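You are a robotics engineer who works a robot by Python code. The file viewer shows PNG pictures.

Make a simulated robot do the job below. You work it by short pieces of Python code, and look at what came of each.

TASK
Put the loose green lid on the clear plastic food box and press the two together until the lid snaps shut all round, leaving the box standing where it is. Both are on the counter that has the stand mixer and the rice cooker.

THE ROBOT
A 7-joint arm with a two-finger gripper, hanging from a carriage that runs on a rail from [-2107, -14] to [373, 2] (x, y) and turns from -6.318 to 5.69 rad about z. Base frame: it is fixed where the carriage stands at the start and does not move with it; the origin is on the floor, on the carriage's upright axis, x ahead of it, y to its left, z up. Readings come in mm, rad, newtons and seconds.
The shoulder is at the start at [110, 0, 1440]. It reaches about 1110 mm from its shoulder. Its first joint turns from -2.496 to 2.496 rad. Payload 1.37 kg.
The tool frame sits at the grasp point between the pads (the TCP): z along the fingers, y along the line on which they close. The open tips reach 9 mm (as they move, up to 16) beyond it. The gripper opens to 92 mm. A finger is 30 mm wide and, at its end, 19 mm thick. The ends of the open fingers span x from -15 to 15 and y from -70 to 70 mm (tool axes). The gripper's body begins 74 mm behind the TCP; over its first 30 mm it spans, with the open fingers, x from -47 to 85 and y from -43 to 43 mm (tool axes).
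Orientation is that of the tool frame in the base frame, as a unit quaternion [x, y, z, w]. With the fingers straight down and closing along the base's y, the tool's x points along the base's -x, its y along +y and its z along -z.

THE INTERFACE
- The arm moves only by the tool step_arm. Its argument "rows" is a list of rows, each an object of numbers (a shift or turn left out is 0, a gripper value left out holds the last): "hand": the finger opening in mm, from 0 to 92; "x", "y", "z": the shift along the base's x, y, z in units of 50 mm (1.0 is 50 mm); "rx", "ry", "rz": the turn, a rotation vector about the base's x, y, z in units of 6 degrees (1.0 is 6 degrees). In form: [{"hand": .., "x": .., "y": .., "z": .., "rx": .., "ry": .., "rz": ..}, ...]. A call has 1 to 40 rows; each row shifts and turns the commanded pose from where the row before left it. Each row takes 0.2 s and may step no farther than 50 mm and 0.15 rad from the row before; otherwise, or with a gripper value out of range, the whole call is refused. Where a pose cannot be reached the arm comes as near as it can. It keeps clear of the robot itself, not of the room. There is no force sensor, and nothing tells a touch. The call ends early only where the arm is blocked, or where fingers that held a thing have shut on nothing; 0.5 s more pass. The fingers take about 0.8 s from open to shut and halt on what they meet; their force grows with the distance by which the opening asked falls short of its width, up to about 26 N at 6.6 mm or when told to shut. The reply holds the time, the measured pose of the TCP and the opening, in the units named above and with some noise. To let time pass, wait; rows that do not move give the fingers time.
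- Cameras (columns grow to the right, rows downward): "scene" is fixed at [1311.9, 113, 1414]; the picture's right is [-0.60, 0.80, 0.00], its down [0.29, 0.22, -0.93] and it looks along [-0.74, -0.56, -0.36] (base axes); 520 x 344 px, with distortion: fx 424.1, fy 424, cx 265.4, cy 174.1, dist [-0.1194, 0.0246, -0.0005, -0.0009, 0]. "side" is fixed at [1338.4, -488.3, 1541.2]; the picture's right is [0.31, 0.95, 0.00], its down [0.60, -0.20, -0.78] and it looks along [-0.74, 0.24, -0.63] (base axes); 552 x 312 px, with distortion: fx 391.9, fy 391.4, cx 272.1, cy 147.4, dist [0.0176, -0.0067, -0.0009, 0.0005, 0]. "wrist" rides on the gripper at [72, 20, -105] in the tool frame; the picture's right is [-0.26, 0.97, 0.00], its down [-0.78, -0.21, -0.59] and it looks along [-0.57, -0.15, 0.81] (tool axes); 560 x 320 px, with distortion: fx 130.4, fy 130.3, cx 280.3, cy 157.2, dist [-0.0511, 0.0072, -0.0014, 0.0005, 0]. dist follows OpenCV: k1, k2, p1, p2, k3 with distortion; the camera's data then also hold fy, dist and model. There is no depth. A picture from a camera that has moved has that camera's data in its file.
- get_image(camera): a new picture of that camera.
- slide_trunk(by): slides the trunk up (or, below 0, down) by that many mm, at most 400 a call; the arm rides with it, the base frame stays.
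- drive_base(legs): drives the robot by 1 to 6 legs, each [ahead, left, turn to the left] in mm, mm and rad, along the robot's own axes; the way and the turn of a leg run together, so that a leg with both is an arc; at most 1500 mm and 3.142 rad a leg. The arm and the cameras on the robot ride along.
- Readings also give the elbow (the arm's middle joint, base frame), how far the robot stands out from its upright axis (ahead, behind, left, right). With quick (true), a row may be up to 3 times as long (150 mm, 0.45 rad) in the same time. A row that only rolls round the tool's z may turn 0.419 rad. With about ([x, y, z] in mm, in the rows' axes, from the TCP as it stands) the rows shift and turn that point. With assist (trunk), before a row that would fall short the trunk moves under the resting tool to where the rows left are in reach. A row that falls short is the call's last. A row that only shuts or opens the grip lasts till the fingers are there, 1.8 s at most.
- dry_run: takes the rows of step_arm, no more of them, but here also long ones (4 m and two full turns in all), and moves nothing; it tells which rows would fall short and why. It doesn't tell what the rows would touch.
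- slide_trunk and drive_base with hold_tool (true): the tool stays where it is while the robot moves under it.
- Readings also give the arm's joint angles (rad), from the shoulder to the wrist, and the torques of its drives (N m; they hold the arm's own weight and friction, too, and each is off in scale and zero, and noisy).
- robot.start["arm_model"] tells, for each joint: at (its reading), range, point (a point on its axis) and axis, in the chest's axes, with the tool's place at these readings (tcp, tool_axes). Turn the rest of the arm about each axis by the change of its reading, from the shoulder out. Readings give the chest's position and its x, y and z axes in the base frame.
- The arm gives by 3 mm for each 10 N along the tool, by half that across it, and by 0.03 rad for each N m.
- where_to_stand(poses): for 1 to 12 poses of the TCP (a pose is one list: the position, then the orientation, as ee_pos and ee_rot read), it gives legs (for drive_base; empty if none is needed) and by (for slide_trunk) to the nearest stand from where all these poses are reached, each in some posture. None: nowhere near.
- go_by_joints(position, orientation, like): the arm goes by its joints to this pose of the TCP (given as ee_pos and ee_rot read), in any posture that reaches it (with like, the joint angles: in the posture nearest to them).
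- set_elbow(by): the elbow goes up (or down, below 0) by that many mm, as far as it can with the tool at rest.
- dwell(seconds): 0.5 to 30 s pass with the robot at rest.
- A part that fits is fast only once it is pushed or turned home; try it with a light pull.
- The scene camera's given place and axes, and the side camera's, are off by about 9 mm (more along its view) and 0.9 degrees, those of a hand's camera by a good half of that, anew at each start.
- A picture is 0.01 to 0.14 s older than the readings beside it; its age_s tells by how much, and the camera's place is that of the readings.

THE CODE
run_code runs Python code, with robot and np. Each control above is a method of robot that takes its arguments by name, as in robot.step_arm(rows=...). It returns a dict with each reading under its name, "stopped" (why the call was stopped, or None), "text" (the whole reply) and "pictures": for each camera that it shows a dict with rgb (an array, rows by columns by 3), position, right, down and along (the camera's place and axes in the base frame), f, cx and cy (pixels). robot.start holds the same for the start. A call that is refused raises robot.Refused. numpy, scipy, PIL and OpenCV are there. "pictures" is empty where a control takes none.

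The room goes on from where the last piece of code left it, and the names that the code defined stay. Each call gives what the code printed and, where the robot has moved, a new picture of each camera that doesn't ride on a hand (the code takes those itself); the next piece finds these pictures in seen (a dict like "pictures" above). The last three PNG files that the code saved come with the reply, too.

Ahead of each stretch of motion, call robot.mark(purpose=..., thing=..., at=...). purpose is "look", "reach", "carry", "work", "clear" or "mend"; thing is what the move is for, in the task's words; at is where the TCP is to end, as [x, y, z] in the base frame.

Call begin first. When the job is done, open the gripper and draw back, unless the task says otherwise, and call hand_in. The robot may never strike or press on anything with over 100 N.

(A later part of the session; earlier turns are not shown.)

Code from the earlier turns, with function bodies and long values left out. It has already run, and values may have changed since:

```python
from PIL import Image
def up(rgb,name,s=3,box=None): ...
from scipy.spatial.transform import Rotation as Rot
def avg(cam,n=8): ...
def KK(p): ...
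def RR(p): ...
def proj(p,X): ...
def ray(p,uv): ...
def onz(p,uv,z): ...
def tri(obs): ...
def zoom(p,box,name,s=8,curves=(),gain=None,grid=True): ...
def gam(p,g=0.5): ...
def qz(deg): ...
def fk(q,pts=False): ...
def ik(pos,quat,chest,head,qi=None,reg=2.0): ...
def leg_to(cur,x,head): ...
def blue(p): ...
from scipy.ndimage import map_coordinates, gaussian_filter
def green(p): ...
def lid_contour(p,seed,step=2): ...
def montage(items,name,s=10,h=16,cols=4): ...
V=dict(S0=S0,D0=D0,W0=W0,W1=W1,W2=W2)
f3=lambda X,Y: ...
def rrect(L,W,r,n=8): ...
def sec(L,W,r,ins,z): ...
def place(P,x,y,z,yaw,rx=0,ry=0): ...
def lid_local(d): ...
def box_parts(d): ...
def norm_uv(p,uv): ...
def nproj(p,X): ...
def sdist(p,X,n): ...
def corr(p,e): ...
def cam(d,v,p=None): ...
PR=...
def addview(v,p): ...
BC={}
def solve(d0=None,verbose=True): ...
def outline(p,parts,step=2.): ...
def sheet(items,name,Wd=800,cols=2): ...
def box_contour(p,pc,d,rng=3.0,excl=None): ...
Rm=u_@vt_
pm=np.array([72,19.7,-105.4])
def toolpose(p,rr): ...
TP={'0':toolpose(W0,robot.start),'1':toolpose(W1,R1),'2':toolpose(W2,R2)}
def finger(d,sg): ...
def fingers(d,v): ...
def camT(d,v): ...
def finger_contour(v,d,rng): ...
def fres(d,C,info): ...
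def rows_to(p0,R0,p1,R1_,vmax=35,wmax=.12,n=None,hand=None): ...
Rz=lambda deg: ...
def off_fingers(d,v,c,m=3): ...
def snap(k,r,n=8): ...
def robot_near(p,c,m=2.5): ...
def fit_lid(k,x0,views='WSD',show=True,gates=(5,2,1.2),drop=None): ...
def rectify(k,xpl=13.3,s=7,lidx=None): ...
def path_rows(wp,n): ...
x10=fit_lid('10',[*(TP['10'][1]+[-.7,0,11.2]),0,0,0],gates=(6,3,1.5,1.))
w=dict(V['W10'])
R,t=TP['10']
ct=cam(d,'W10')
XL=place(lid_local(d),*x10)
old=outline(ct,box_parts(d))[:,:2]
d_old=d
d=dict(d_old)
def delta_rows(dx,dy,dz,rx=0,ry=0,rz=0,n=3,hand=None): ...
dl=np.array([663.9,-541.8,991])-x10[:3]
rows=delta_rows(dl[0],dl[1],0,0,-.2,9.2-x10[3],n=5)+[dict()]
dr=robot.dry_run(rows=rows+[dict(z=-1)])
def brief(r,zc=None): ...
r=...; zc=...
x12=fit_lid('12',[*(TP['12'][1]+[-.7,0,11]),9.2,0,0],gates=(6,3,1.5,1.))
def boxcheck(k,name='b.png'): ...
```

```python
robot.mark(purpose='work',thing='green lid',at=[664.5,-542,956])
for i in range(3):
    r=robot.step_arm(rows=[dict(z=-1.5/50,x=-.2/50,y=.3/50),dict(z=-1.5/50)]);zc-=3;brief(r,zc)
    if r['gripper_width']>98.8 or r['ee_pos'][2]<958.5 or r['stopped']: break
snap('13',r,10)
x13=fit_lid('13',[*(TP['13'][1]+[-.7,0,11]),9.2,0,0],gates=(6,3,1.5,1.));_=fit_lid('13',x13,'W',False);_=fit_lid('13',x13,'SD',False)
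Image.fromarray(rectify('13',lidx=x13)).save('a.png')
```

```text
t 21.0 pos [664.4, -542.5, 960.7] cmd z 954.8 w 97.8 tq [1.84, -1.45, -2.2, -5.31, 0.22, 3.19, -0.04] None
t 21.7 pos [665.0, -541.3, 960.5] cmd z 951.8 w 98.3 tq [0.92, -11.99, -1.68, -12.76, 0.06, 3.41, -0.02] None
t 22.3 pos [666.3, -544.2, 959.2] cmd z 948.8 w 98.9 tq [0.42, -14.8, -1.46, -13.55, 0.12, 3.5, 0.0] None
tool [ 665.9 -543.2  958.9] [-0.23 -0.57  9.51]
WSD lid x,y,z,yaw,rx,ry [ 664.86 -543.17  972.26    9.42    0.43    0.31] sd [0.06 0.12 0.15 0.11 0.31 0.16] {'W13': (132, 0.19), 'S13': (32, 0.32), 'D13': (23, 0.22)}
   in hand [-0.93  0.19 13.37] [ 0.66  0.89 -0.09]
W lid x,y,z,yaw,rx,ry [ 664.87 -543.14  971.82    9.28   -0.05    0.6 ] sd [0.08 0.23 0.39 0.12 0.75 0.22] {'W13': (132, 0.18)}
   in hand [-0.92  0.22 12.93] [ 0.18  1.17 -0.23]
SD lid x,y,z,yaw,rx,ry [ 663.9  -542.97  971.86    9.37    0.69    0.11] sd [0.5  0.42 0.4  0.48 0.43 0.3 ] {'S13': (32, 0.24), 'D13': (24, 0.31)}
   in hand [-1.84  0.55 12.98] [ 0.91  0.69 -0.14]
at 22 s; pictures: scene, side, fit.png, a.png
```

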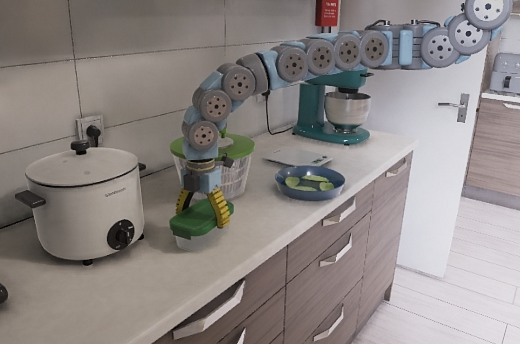

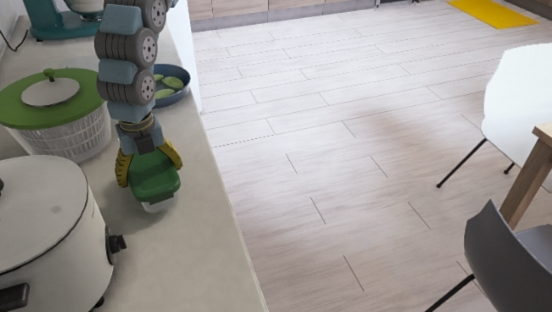

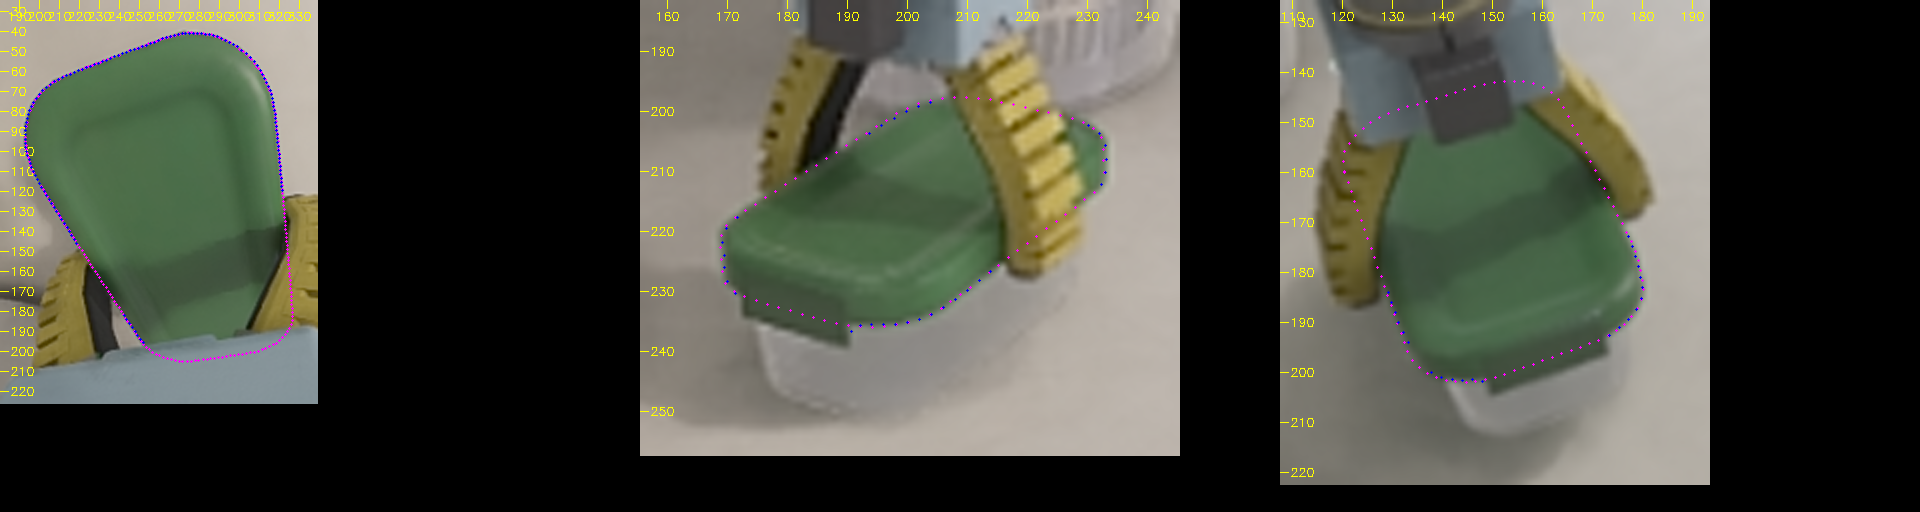

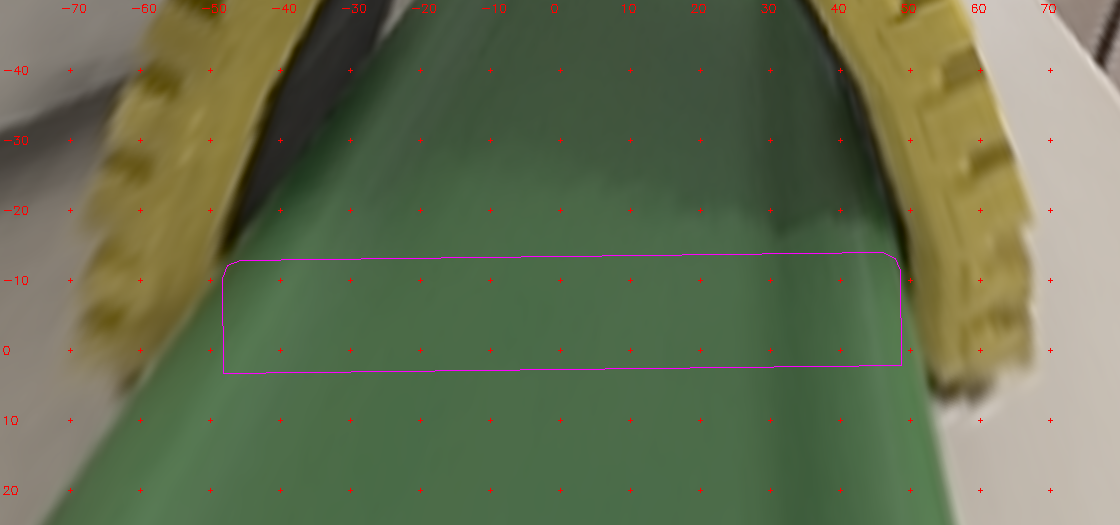

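```python
robot.mark(purpose='work',thing='green lid',at=[664.5,-542,967])
r=robot.step_arm(rows=[dict(z=6/50),dict(z=6/50),dict(z=4/50),dict(z=2.5/50)]);zc+=18.5;brief(r,zc)
snap('14',r,10)
x14=fit_lid('14',[*(TP['14'][1]+[-.7,0,11]),9.2,0,0],gates=(6,3,1.5,1.));_=fit_lid('14',x14,'W',False);_=fit_lid('14',x14,'SD',False)
Image.fromarray(rectify('14',lidx=x14)).save('a.png');boxcheck('14')
```

```text
t 23.5 pos [664.9, -541.4, 967.4] cmd z 967.3 w 98.5 tq [1.57, 23.83, -2.86, 7.67, 0.36, -0.15, -0.12] None
tool [ 664.6 -540.8  967.3] [-0.3  -0.5   9.37]
WSD lid x,y,z,yaw,rx,ry [ 663.59 -541.09  980.14    9.19    0.25    0.29] sd [0.06 0.12 0.15 0.11 0.31 0.16] {'W14': (131, 0.2), 'S14': (34, 0.25), 'D14': (21, 0.36)}
   in hand [-0.95 -0.15 12.82] [ 0.54  0.8  -0.18]
W lid x,y,z,yaw,rx,ry [ 663.54 -540.86  979.45    9.11   -0.81    0.57] sd [0.08 0.25 0.4  0.13 0.8  0.22] {'W14': (131, 0.18)}
   in hand [-0.96  0.09 12.14] [-0.52  1.07 -0.26]
SD lid x,y,z,yaw,rx,ry [ 662.58 -541.52  979.66    9.4     1.01    0.64] sd [0.61 0.49 0.47 0.54 0.6  0.41] {'S14': (35, 0.43), 'D14': (18, 0.4)}
   in hand [-2.02 -0.41 12.35] [1.3  1.15 0.04]
at 24 s; pictures: scene, side, fit.png, a.png, b.png
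```

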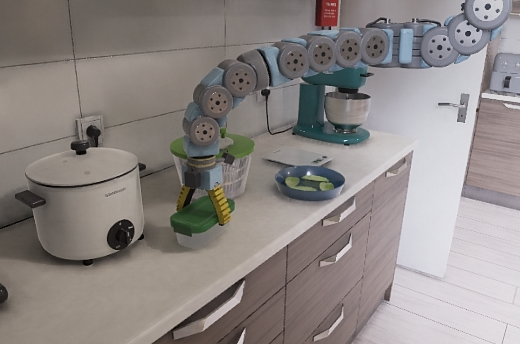

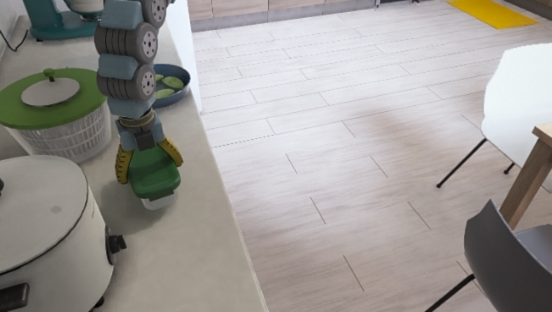

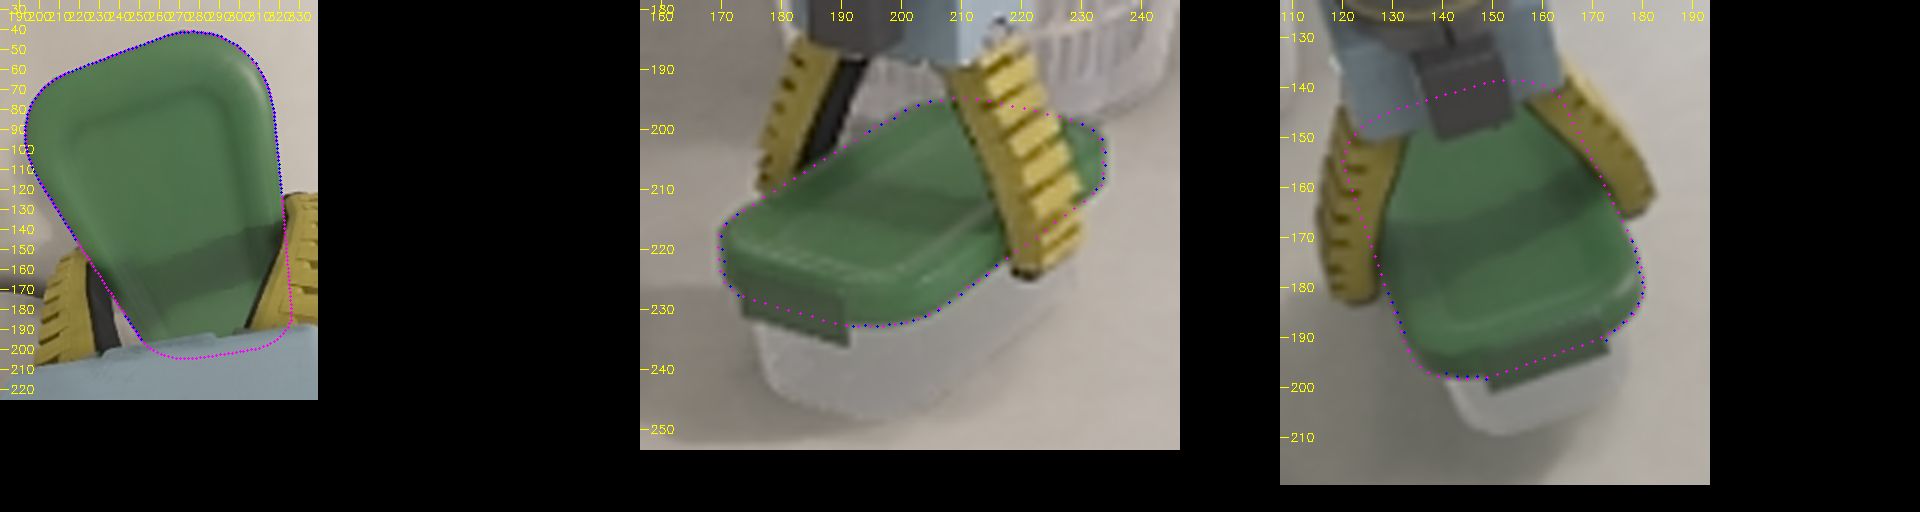

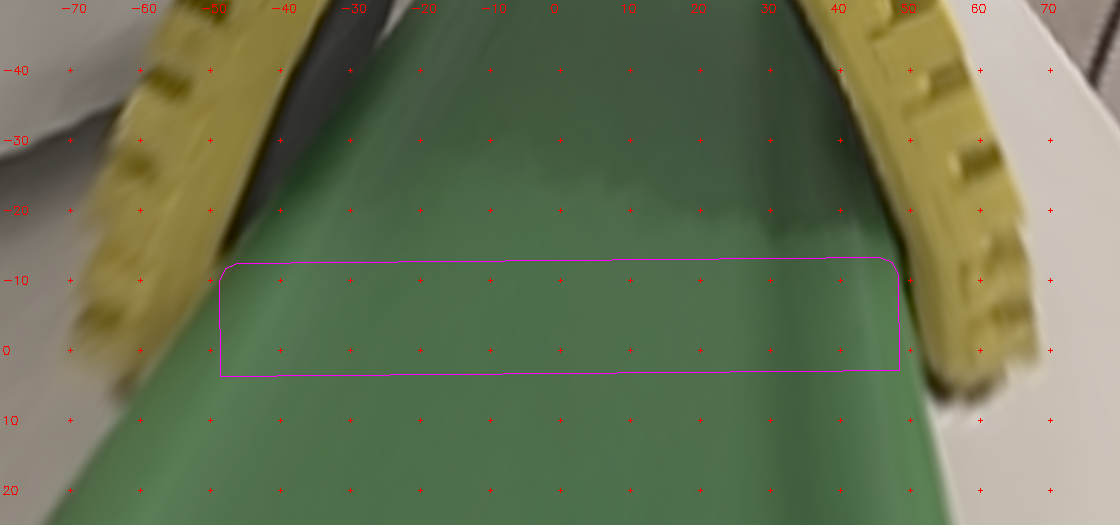

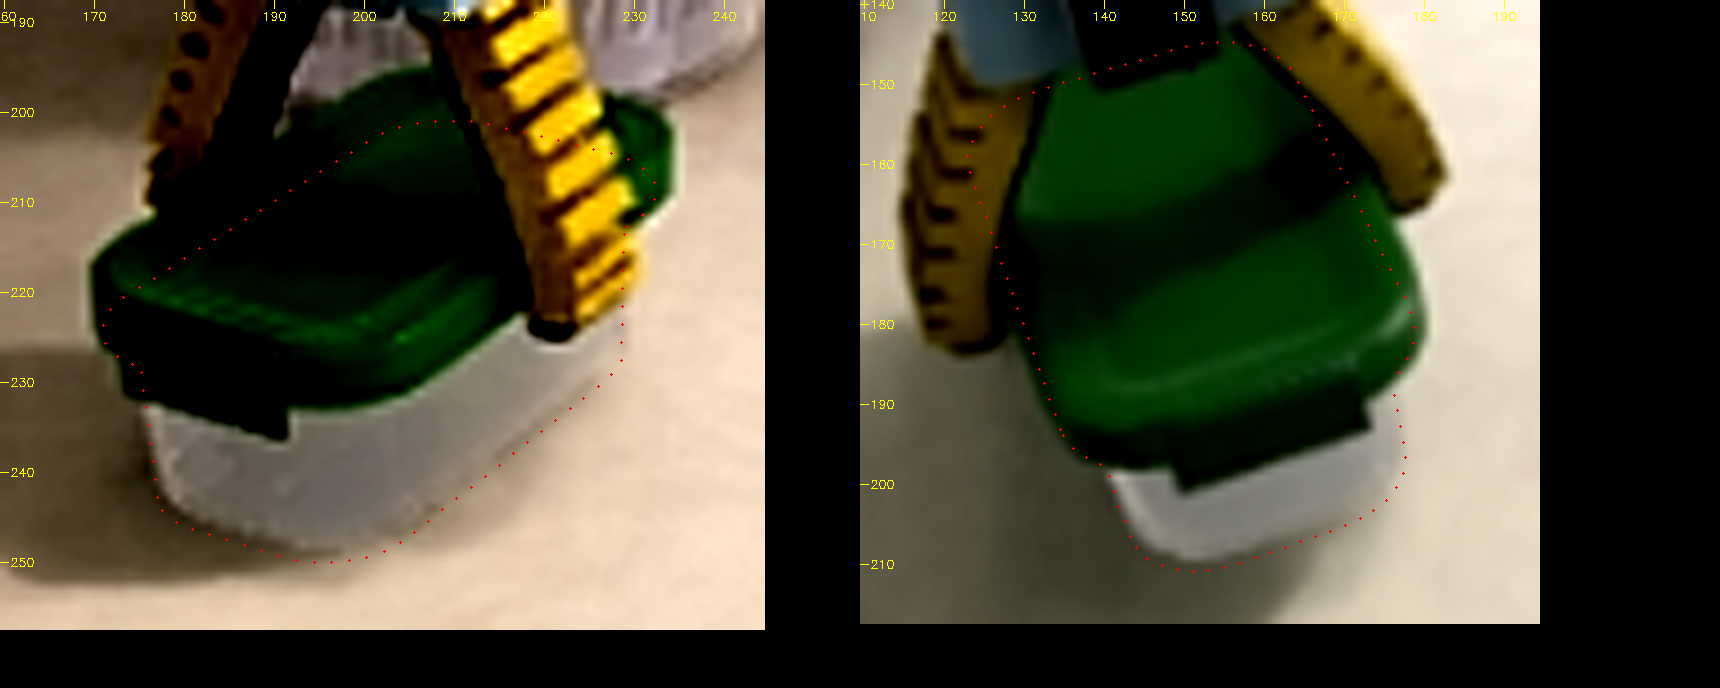

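```python
def vshift(a,b,u,v0,v1,ch=None):
    A=blue(V[a])['f32'][...,0] if ch is None else V[a]['f32'][...,ch];B=blue(V[b])['f32'][...,0] if ch is None else V[b]['f32'][...,ch]
    s=np.arange(v0,v1,.05);o=[]
    for I,du in ((A,0),(B,.8 if a[0]=='S' else 0)):
        p=map_coordinates(gaussian_filter(I,.9),[s,np.full_like(s,u+du)],order=3);o.append(s[np.argmax(np.abs(np.gradient(p)))])
    return round(o[0],1),round(o[0]-o[1],2)
print('box bottom',[(u,vshift('S13','S14',u,v-5,v+3)) for u,v in ((184,247.5),(195,250),(205,246.5),(212,241.5),(219,236),(224,232.5))])
print('lid edge',[(u,vshift('S13','S14',u,v-5,v+3,0)) for u,v in ((182,237),(196,236),(207,232))])
print('side box',[(u,vshift('D13','D14',u,v-5,v+3)) for u,v in ((152,212),(160,210),(170,206))])
sheet([(gam(V[a+k],1.),b,[],(2,99.5)) for a,b in (('S',(160,188,245,258)),('D',(110,140,195,218))) for k in ('12','13','14')],'a.png',620,3)
```

```text
box bottom [(184, (np.float64(249.3), np.float64(3.3))), (195, (np.float64(250.0), np.float64(1.95))), (205, (np.float64(247.2), np.float64(2.9))), (212, (np.float64(241.2), np.float64(2.35))), (219, (np.float64(236.3), np.float64(2.95))), (224, (np.float64(227.5), np.float64(-1.9)))]
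lid edge [(182, (np.float64(237.3), np.float64(3.15))), (196, (np.float64(235.7), np.float64(2.8))), (207, (np.float64(232.4), np.float64(3.15)))]
side box [(152, (np.float64(212.4), np.float64(2.85))), (160, (np.float64(210.2), np.float64(2.85))), (170, (np.float64(205.8), np.float64(2.4)))]
at 24 s; pictures: a.png
```

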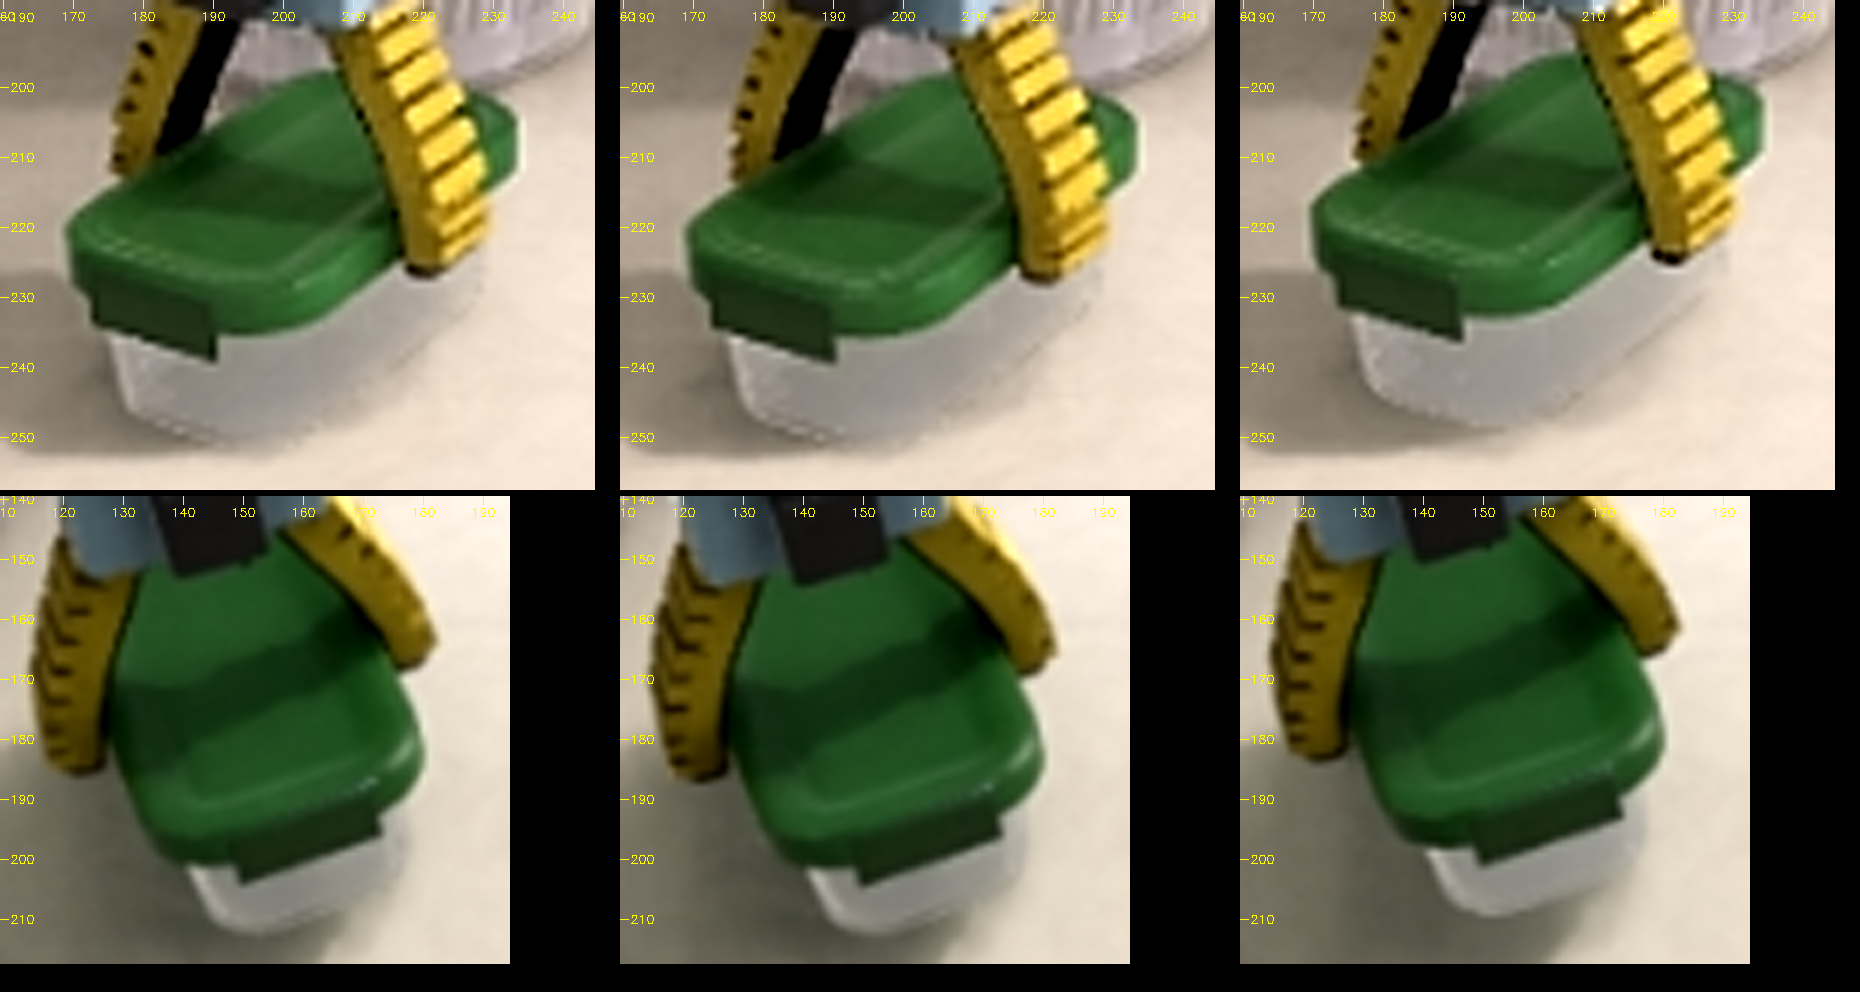

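```python
robot.mark(purpose='carry',thing='clear plastic food box',at=[664.7,-541.6,959.7])
r=robot.step_arm(rows=[dict(z=-4/50,y=-.3/50),dict(z=-2.5/50),dict(z=-1.1/50)]);zc-=7.6;brief(r,zc)
robot.mark(purpose='clear',thing='green lid',at=[664.7,-541.6,963])
r=robot.step_arm(rows=[dict(hand=92),dict(hand=92,z=1.5/50),dict(hand=92,z=1.5/50)]);zc+=3;brief(r,zc)
snap('15',r,10)
x15=fit_lid('15',[*(TP['15'][1]+[-.7,0,11]),9.2,0,0],gates=(6,3,1.5,1.));_=fit_lid('15',x15,'W',False);_=fit_lid('15',x15,'SD',False)
Image.fromarray(rectify('15',lidx=x15)).save('a.png');boxcheck('15')
```

```text
t 24.5 pos [664.7, -539.6, 959.5] cmd z 959.7 w 98.5 tq [2.66, 24.36, -3.29, 8.46, 0.35, -0.14, -0.02] None
t 30.2 pos [665.2, -541.7, 963.1] cmd z 962.7 w 97.6 tq [1.34, 24.23, -3.23, 7.0, 0.36, 0.04, -0.09] None
tool [ 664.7 -541.9  962.6] [-0.2  -0.45  9.41]
WSD lid x,y,z,yaw,rx,ry [ 663.67 -541.96  974.61    9.33   -0.39    0.36] sd [0.06 0.12 0.15 0.1  0.31 0.16] {'W15': (133, 0.19), 'S15': (33, 0.35), 'D15': (22, 0.33)}
   in hand [-0.95  0.06 12.  ] [-0.19  0.81 -0.07]
W lid x,y,z,yaw,rx,ry [ 663.72 -542.1   974.48    9.17   -0.33    0.57] sd [0.08 0.24 0.41 0.13 0.8  0.21] {'W15': (133, 0.18)}
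   in hand [-0.92 -0.09 11.87] [-0.13  1.02 -0.24]
SD lid x,y,z,yaw,rx,ry [ 669.59 -539.22  975.07    6.55    1.18    2.72] sd [0.7  0.54 0.54 0.58 0.61 0.34] {'S15': (32, 0.43), 'D15': (23, 0.37)}
   in hand [ 5.35  1.79 12.42] [ 1.37  3.18 -2.84]
at 30 s; pictures: scene, side, fit.png, a.png, b.png
```

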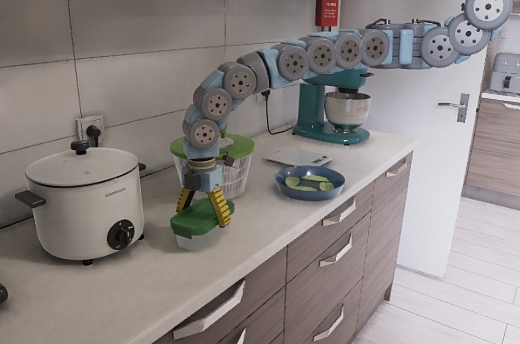

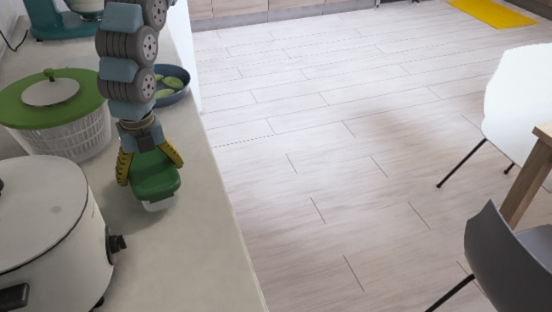

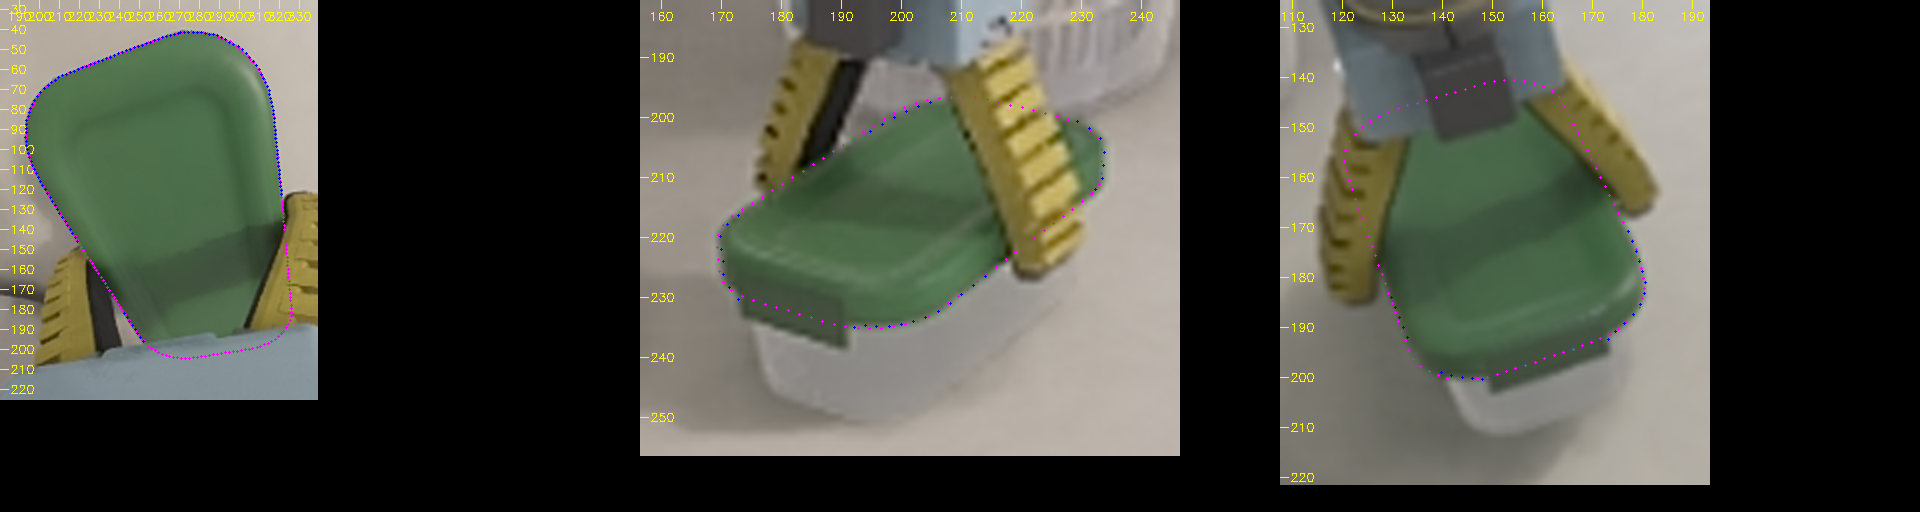

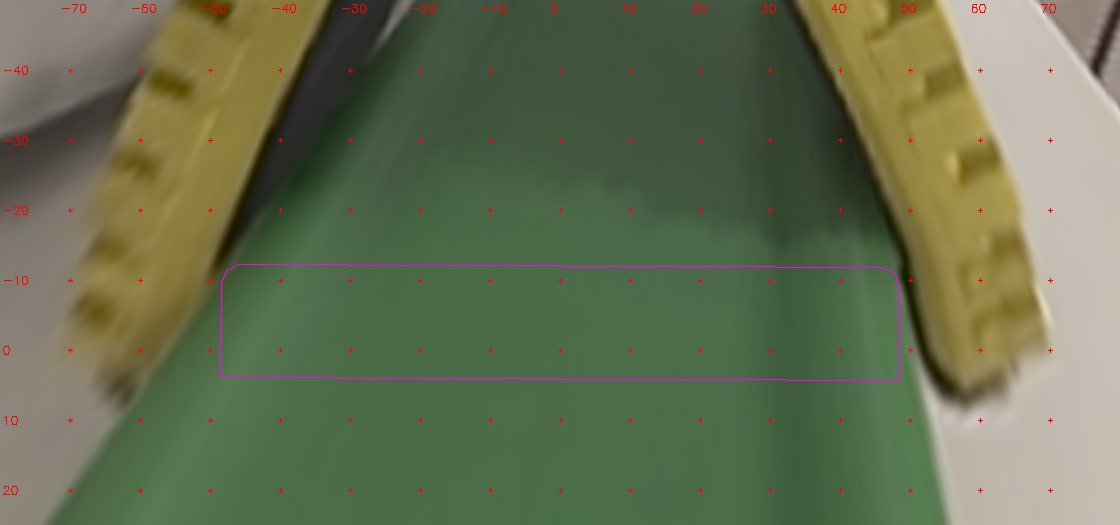

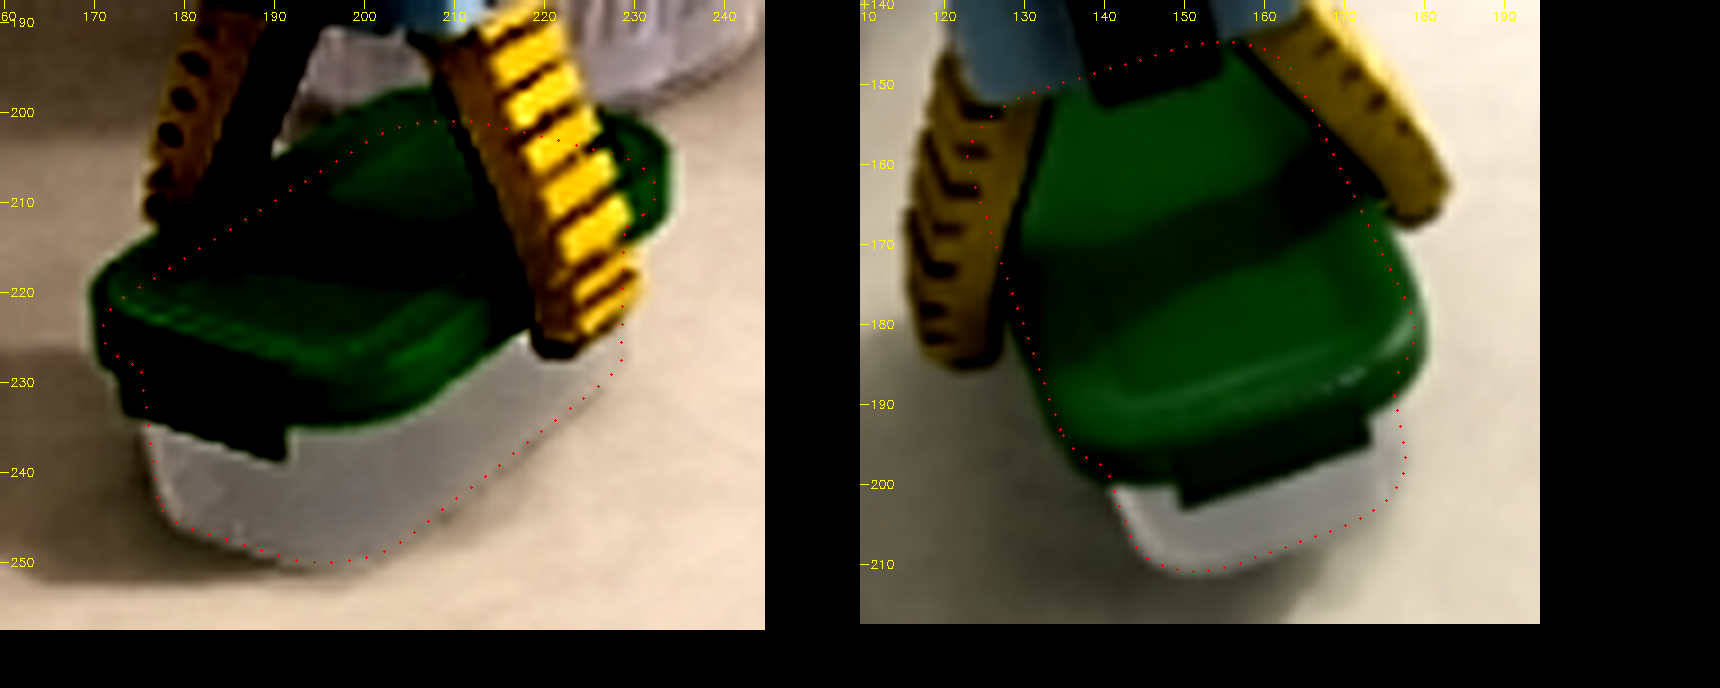

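```python
ya=np.radians(9.3);ey=np.array([-np.sin(ya),np.cos(ya),0])
def rock(seq,a0,h0):
    # seq: (pitch in degrees, rise of the contact centre); contact centre lies 10 mm above the TCP
    def P(a,h): return np.array([0,0,h])+Rot.from_rotvec(np.radians(a)*ey).apply([0,0,-10])
    rows=[]
    for a,h in seq:
        s=(P(a,h)-P(a0,h0))/50;t=(a-a0)*ey/6;rows.append(dict(x=float(s[0]),y=float(s[1]),z=float(s[2]),rx=float(t[0]),ry=float(t[1])));a0,h0=a,h
    return rows
A=rock([(0,0),(3,.7),(6,1.5),(8,2)],0,2.2);B=rock([(5,1.5),(1,1.2),(-3,2.2),(-6,3),(-8,3.5)],8,2)
dr=robot.dry_run(rows=A+B);print(dr['text'])
if 'fall short' not in dr['text']:
    robot.mark(purpose='clear',thing='green lid',at=[664.7,-541.6,970])
    r=robot.step_arm(rows=A+B);brief(r)
    snap('16',r,10)
    x16=fit_lid('16',[664,-542,973,9.3,0,0],gates=(10,5,3,1.5,1.));_=fit_lid('16',x16,'W',False)
    boxcheck('16')
```

```text
every row is in reach
t 32.5 pos [665.7, -541.2, 964.9] cmd z None w 96.5 tq [2.11, 20.18, -3.15, 7.38, 0.68, 0.29, -0.1] None
tool [ 665.7 -541.4  964.7] [-0.23 -8.23  9.49]
WSD lid x,y,z,yaw,rx,ry [ 663.34 -541.99  973.96    9.31   -0.     -0.63] sd [0.05 0.11 0.15 0.11 0.27 0.13] {'W16': (139, 0.24), 'S16': (34, 0.29), 'D16': (23, 0.38)}
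   in hand [-1.12 -0.21  9.51] [ 0.2   7.6  -0.15]
W lid x,y,z,yaw,rx,ry [ 663.35 -542.07  974.12    9.29    0.26   -0.64] sd [0.07 0.16 0.33 0.14 0.56 0.2 ] {'W16': (139, 0.23)}
   in hand [-1.1  -0.3   9.67] [ 0.46  7.59 -0.17]
at 33 s; pictures: scene, side, fit.png, b.png
```

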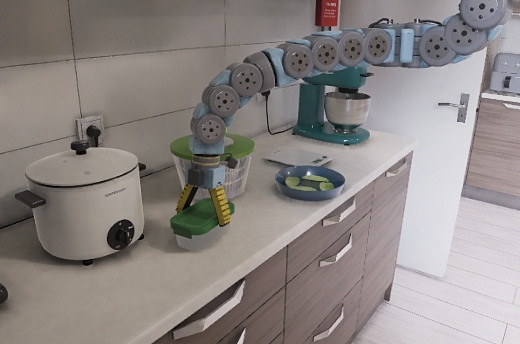

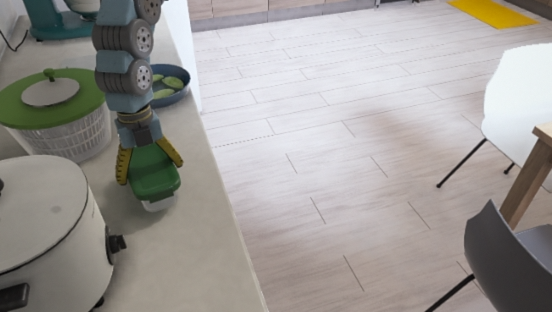

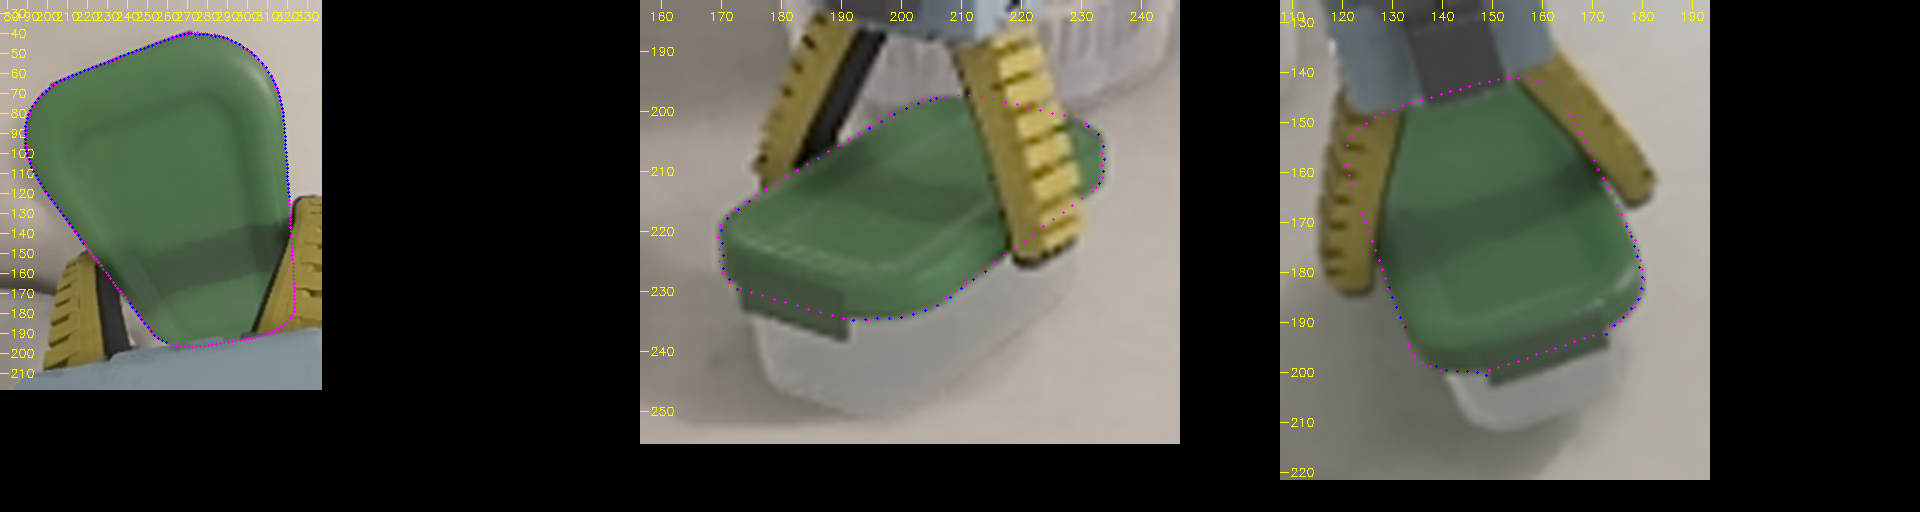

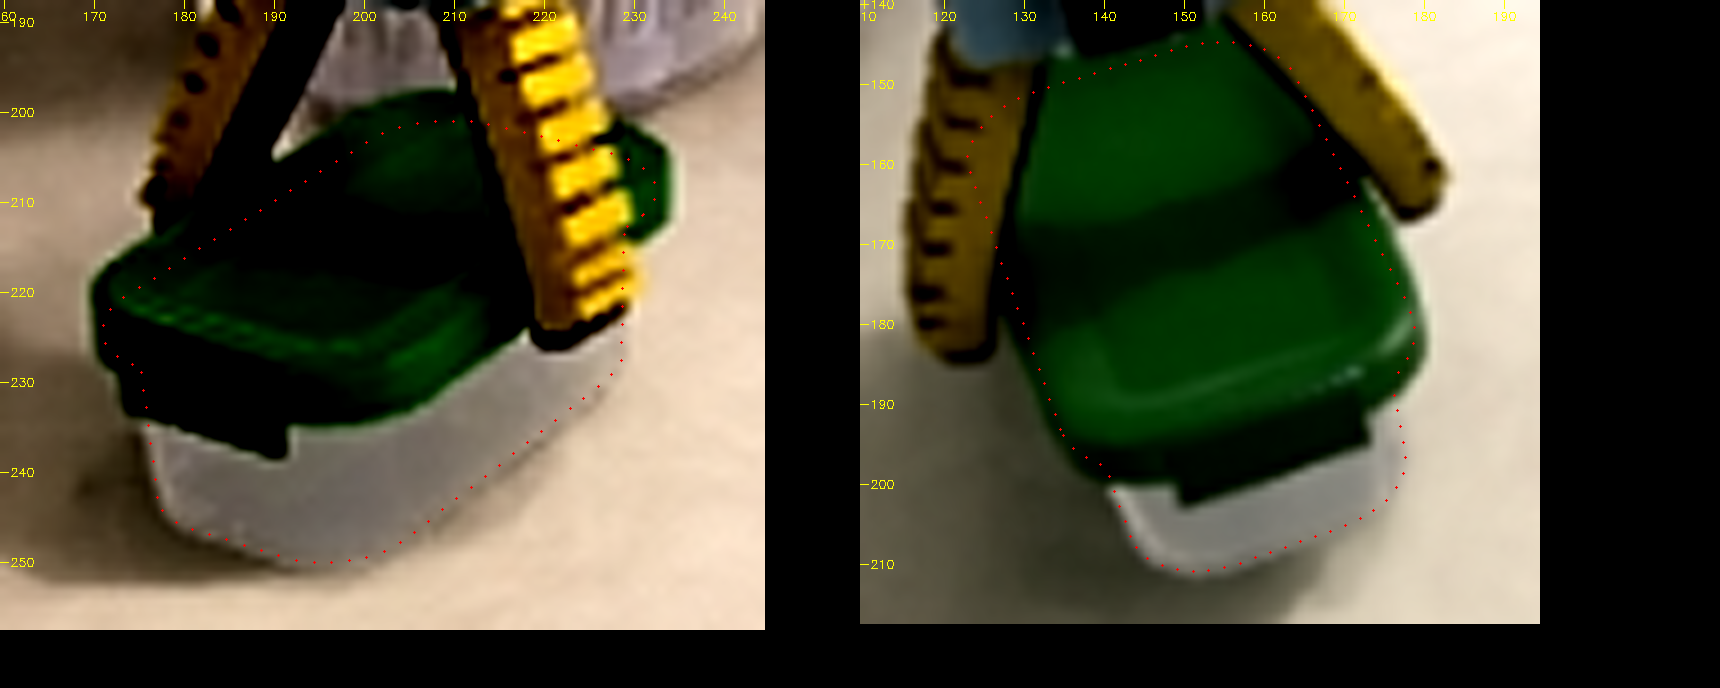

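```python
a0,h0=-8,3.5;w=96.5
for i in range(2):
    g=(97.6-w)*1.3-.3
    seq=[(a,g+.9*(j+1)/4+.2*abs(a)) for j,a in enumerate((-3,0,3,6,3,0,-3,-6))]
    r=robot.step_arm(rows=rock(seq,a0,h0));a0,h0=seq[-1];w=r['gripper_width'];brief(r,h0)
    if w<92.8 or r['stopped']:break
snap('17',r,10)
x17=fit_lid('17',[664,-542,973,9.3,0,0],gates=(10,5,3,1.5,1.));_=fit_lid('17',x17,'W',False)
```

```text
t 34.5 pos [665.8, -542.3, 964.6] cmd z 4.1 w 94.8 tq [1.82, 17.58, -2.68, 3.0, 0.52, -0.56, -0.09] None
t 37.1 pos [667.0, -542.9, 967.0] cmd z 6.3 w 92.3 tq [0.96, 16.21, -3.03, 4.02, 0.47, 0.54, -0.08] None
tool [ 665.8 -542.7  967.6] [-0.27 -6.62  9.58]
WSD lid x,y,z,yaw,rx,ry [ 663.83 -543.05  972.51    9.64    0.      0.17] sd [0.04 0.1  0.13 0.1  0.26 0.11] {'W17': (147, 0.23), 'S17': (34, 0.32), 'D17': (28, 0.39)}
   in hand [-1.4  -0.03  5.11] [0.28 6.78 0.09]
W lid x,y,z,yaw,rx,ry [ 663.88 -543.28  972.57    9.43    0.29    0.28] sd [0.04 0.14 0.21 0.12 0.43 0.12] {'W17': (148, 0.23)}
   in hand [-1.39 -0.27  5.16] [ 0.55  6.9  -0.12]
at 37 s; pictures: scene, side, fit.png
```

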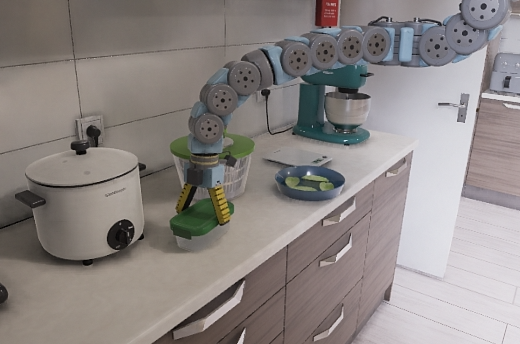

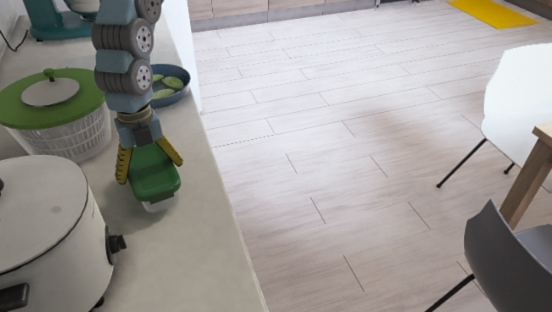

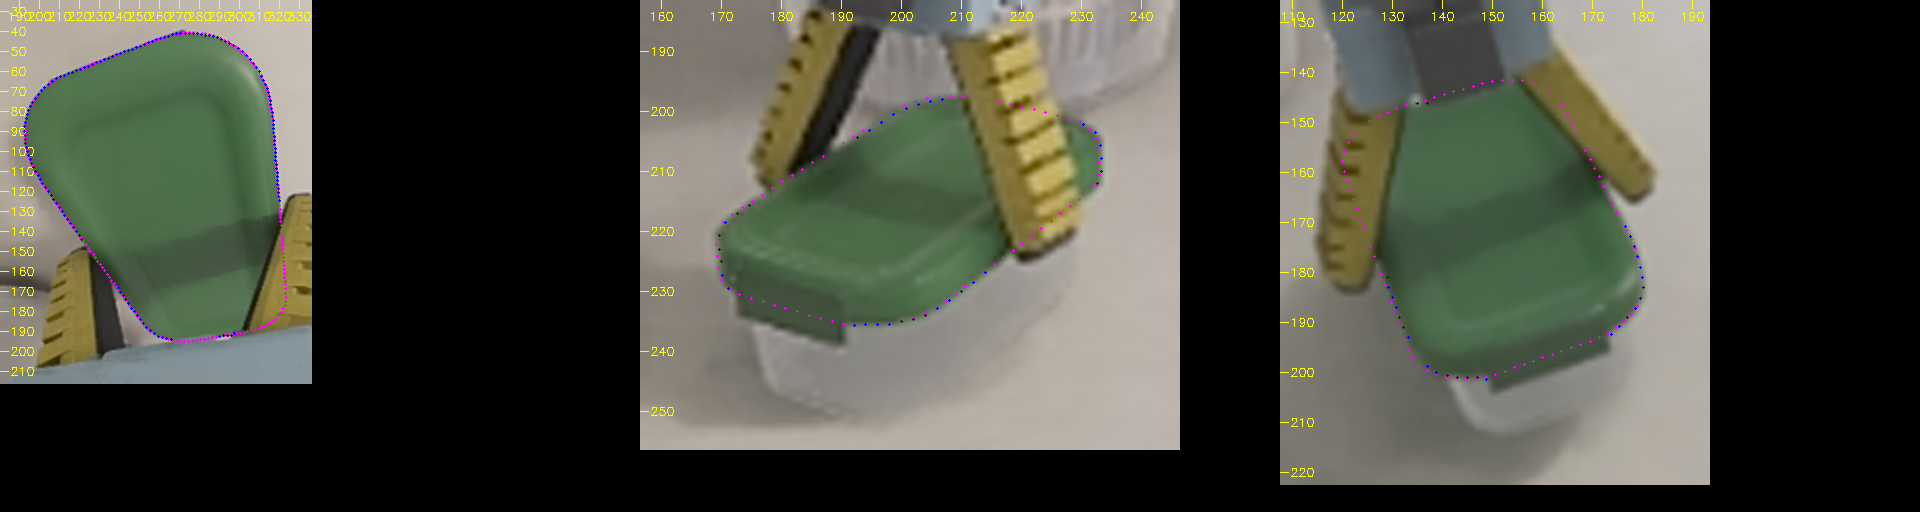

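```python
rows=rock([(-3,h0+.3),(0,h0+1.5),(0.3,h0+5),(0.3,h0+14)],a0,h0)+[dict(z=.4),dict(z=.6,y=.1),dict(z=.6,y=.2),dict(z=.4,y=.2),dict(z=.15,y=.1)]
dr=robot.dry_run(rows=rows);print(dr['text'])
if 'fall short' not in dr['text']:
    robot.mark(purpose='clear',thing='green lid',at=[665,-512,1089])
    r=robot.step_arm(rows=rows);brief(r)
    snap('18',r,10)
    x18=fit_lid('18',[664,-543,972.5,9.5,0,0],gates=(6,3,1.5,1.),show=False)
    sheet([(V[a+'18'],b,[(outline(cam(d,a+'18'),box_parts(d))[:,:2],(255,0,0))],(1,99.5)) for a,b in (('S',(160,188,245,258)),('D',(110,135,195,218)))],'b.png',860,2)
    up(V['W18']['rgb'],'wrist.png')
```

```text
every row is in reach
t 39.4 pos [663.3, -512.3, 1087.6] cmd z None w 92.1 tq [0.94, 16.1, -0.98, 6.7, 0.37, -0.02, -0.06] None
tool [ 663.8 -512.1 1087.8] [-0.39 -0.04  9.54]
WSD lid x,y,z,yaw,rx,ry [ 664.38 -543.48  972.18    9.42    0.38    0.09] sd [0.1  0.12 0.15 0.14 0.25 0.13] {'W18': (123, 0.13), 'S18': (61, 0.24), 'D18': (70, 0.26)}
   in hand [  -4.74  -30.27 -115.81] [ 0.77  0.13 -0.12]
at 39 s; pictures: scene, side, b.png, wrist.png
```

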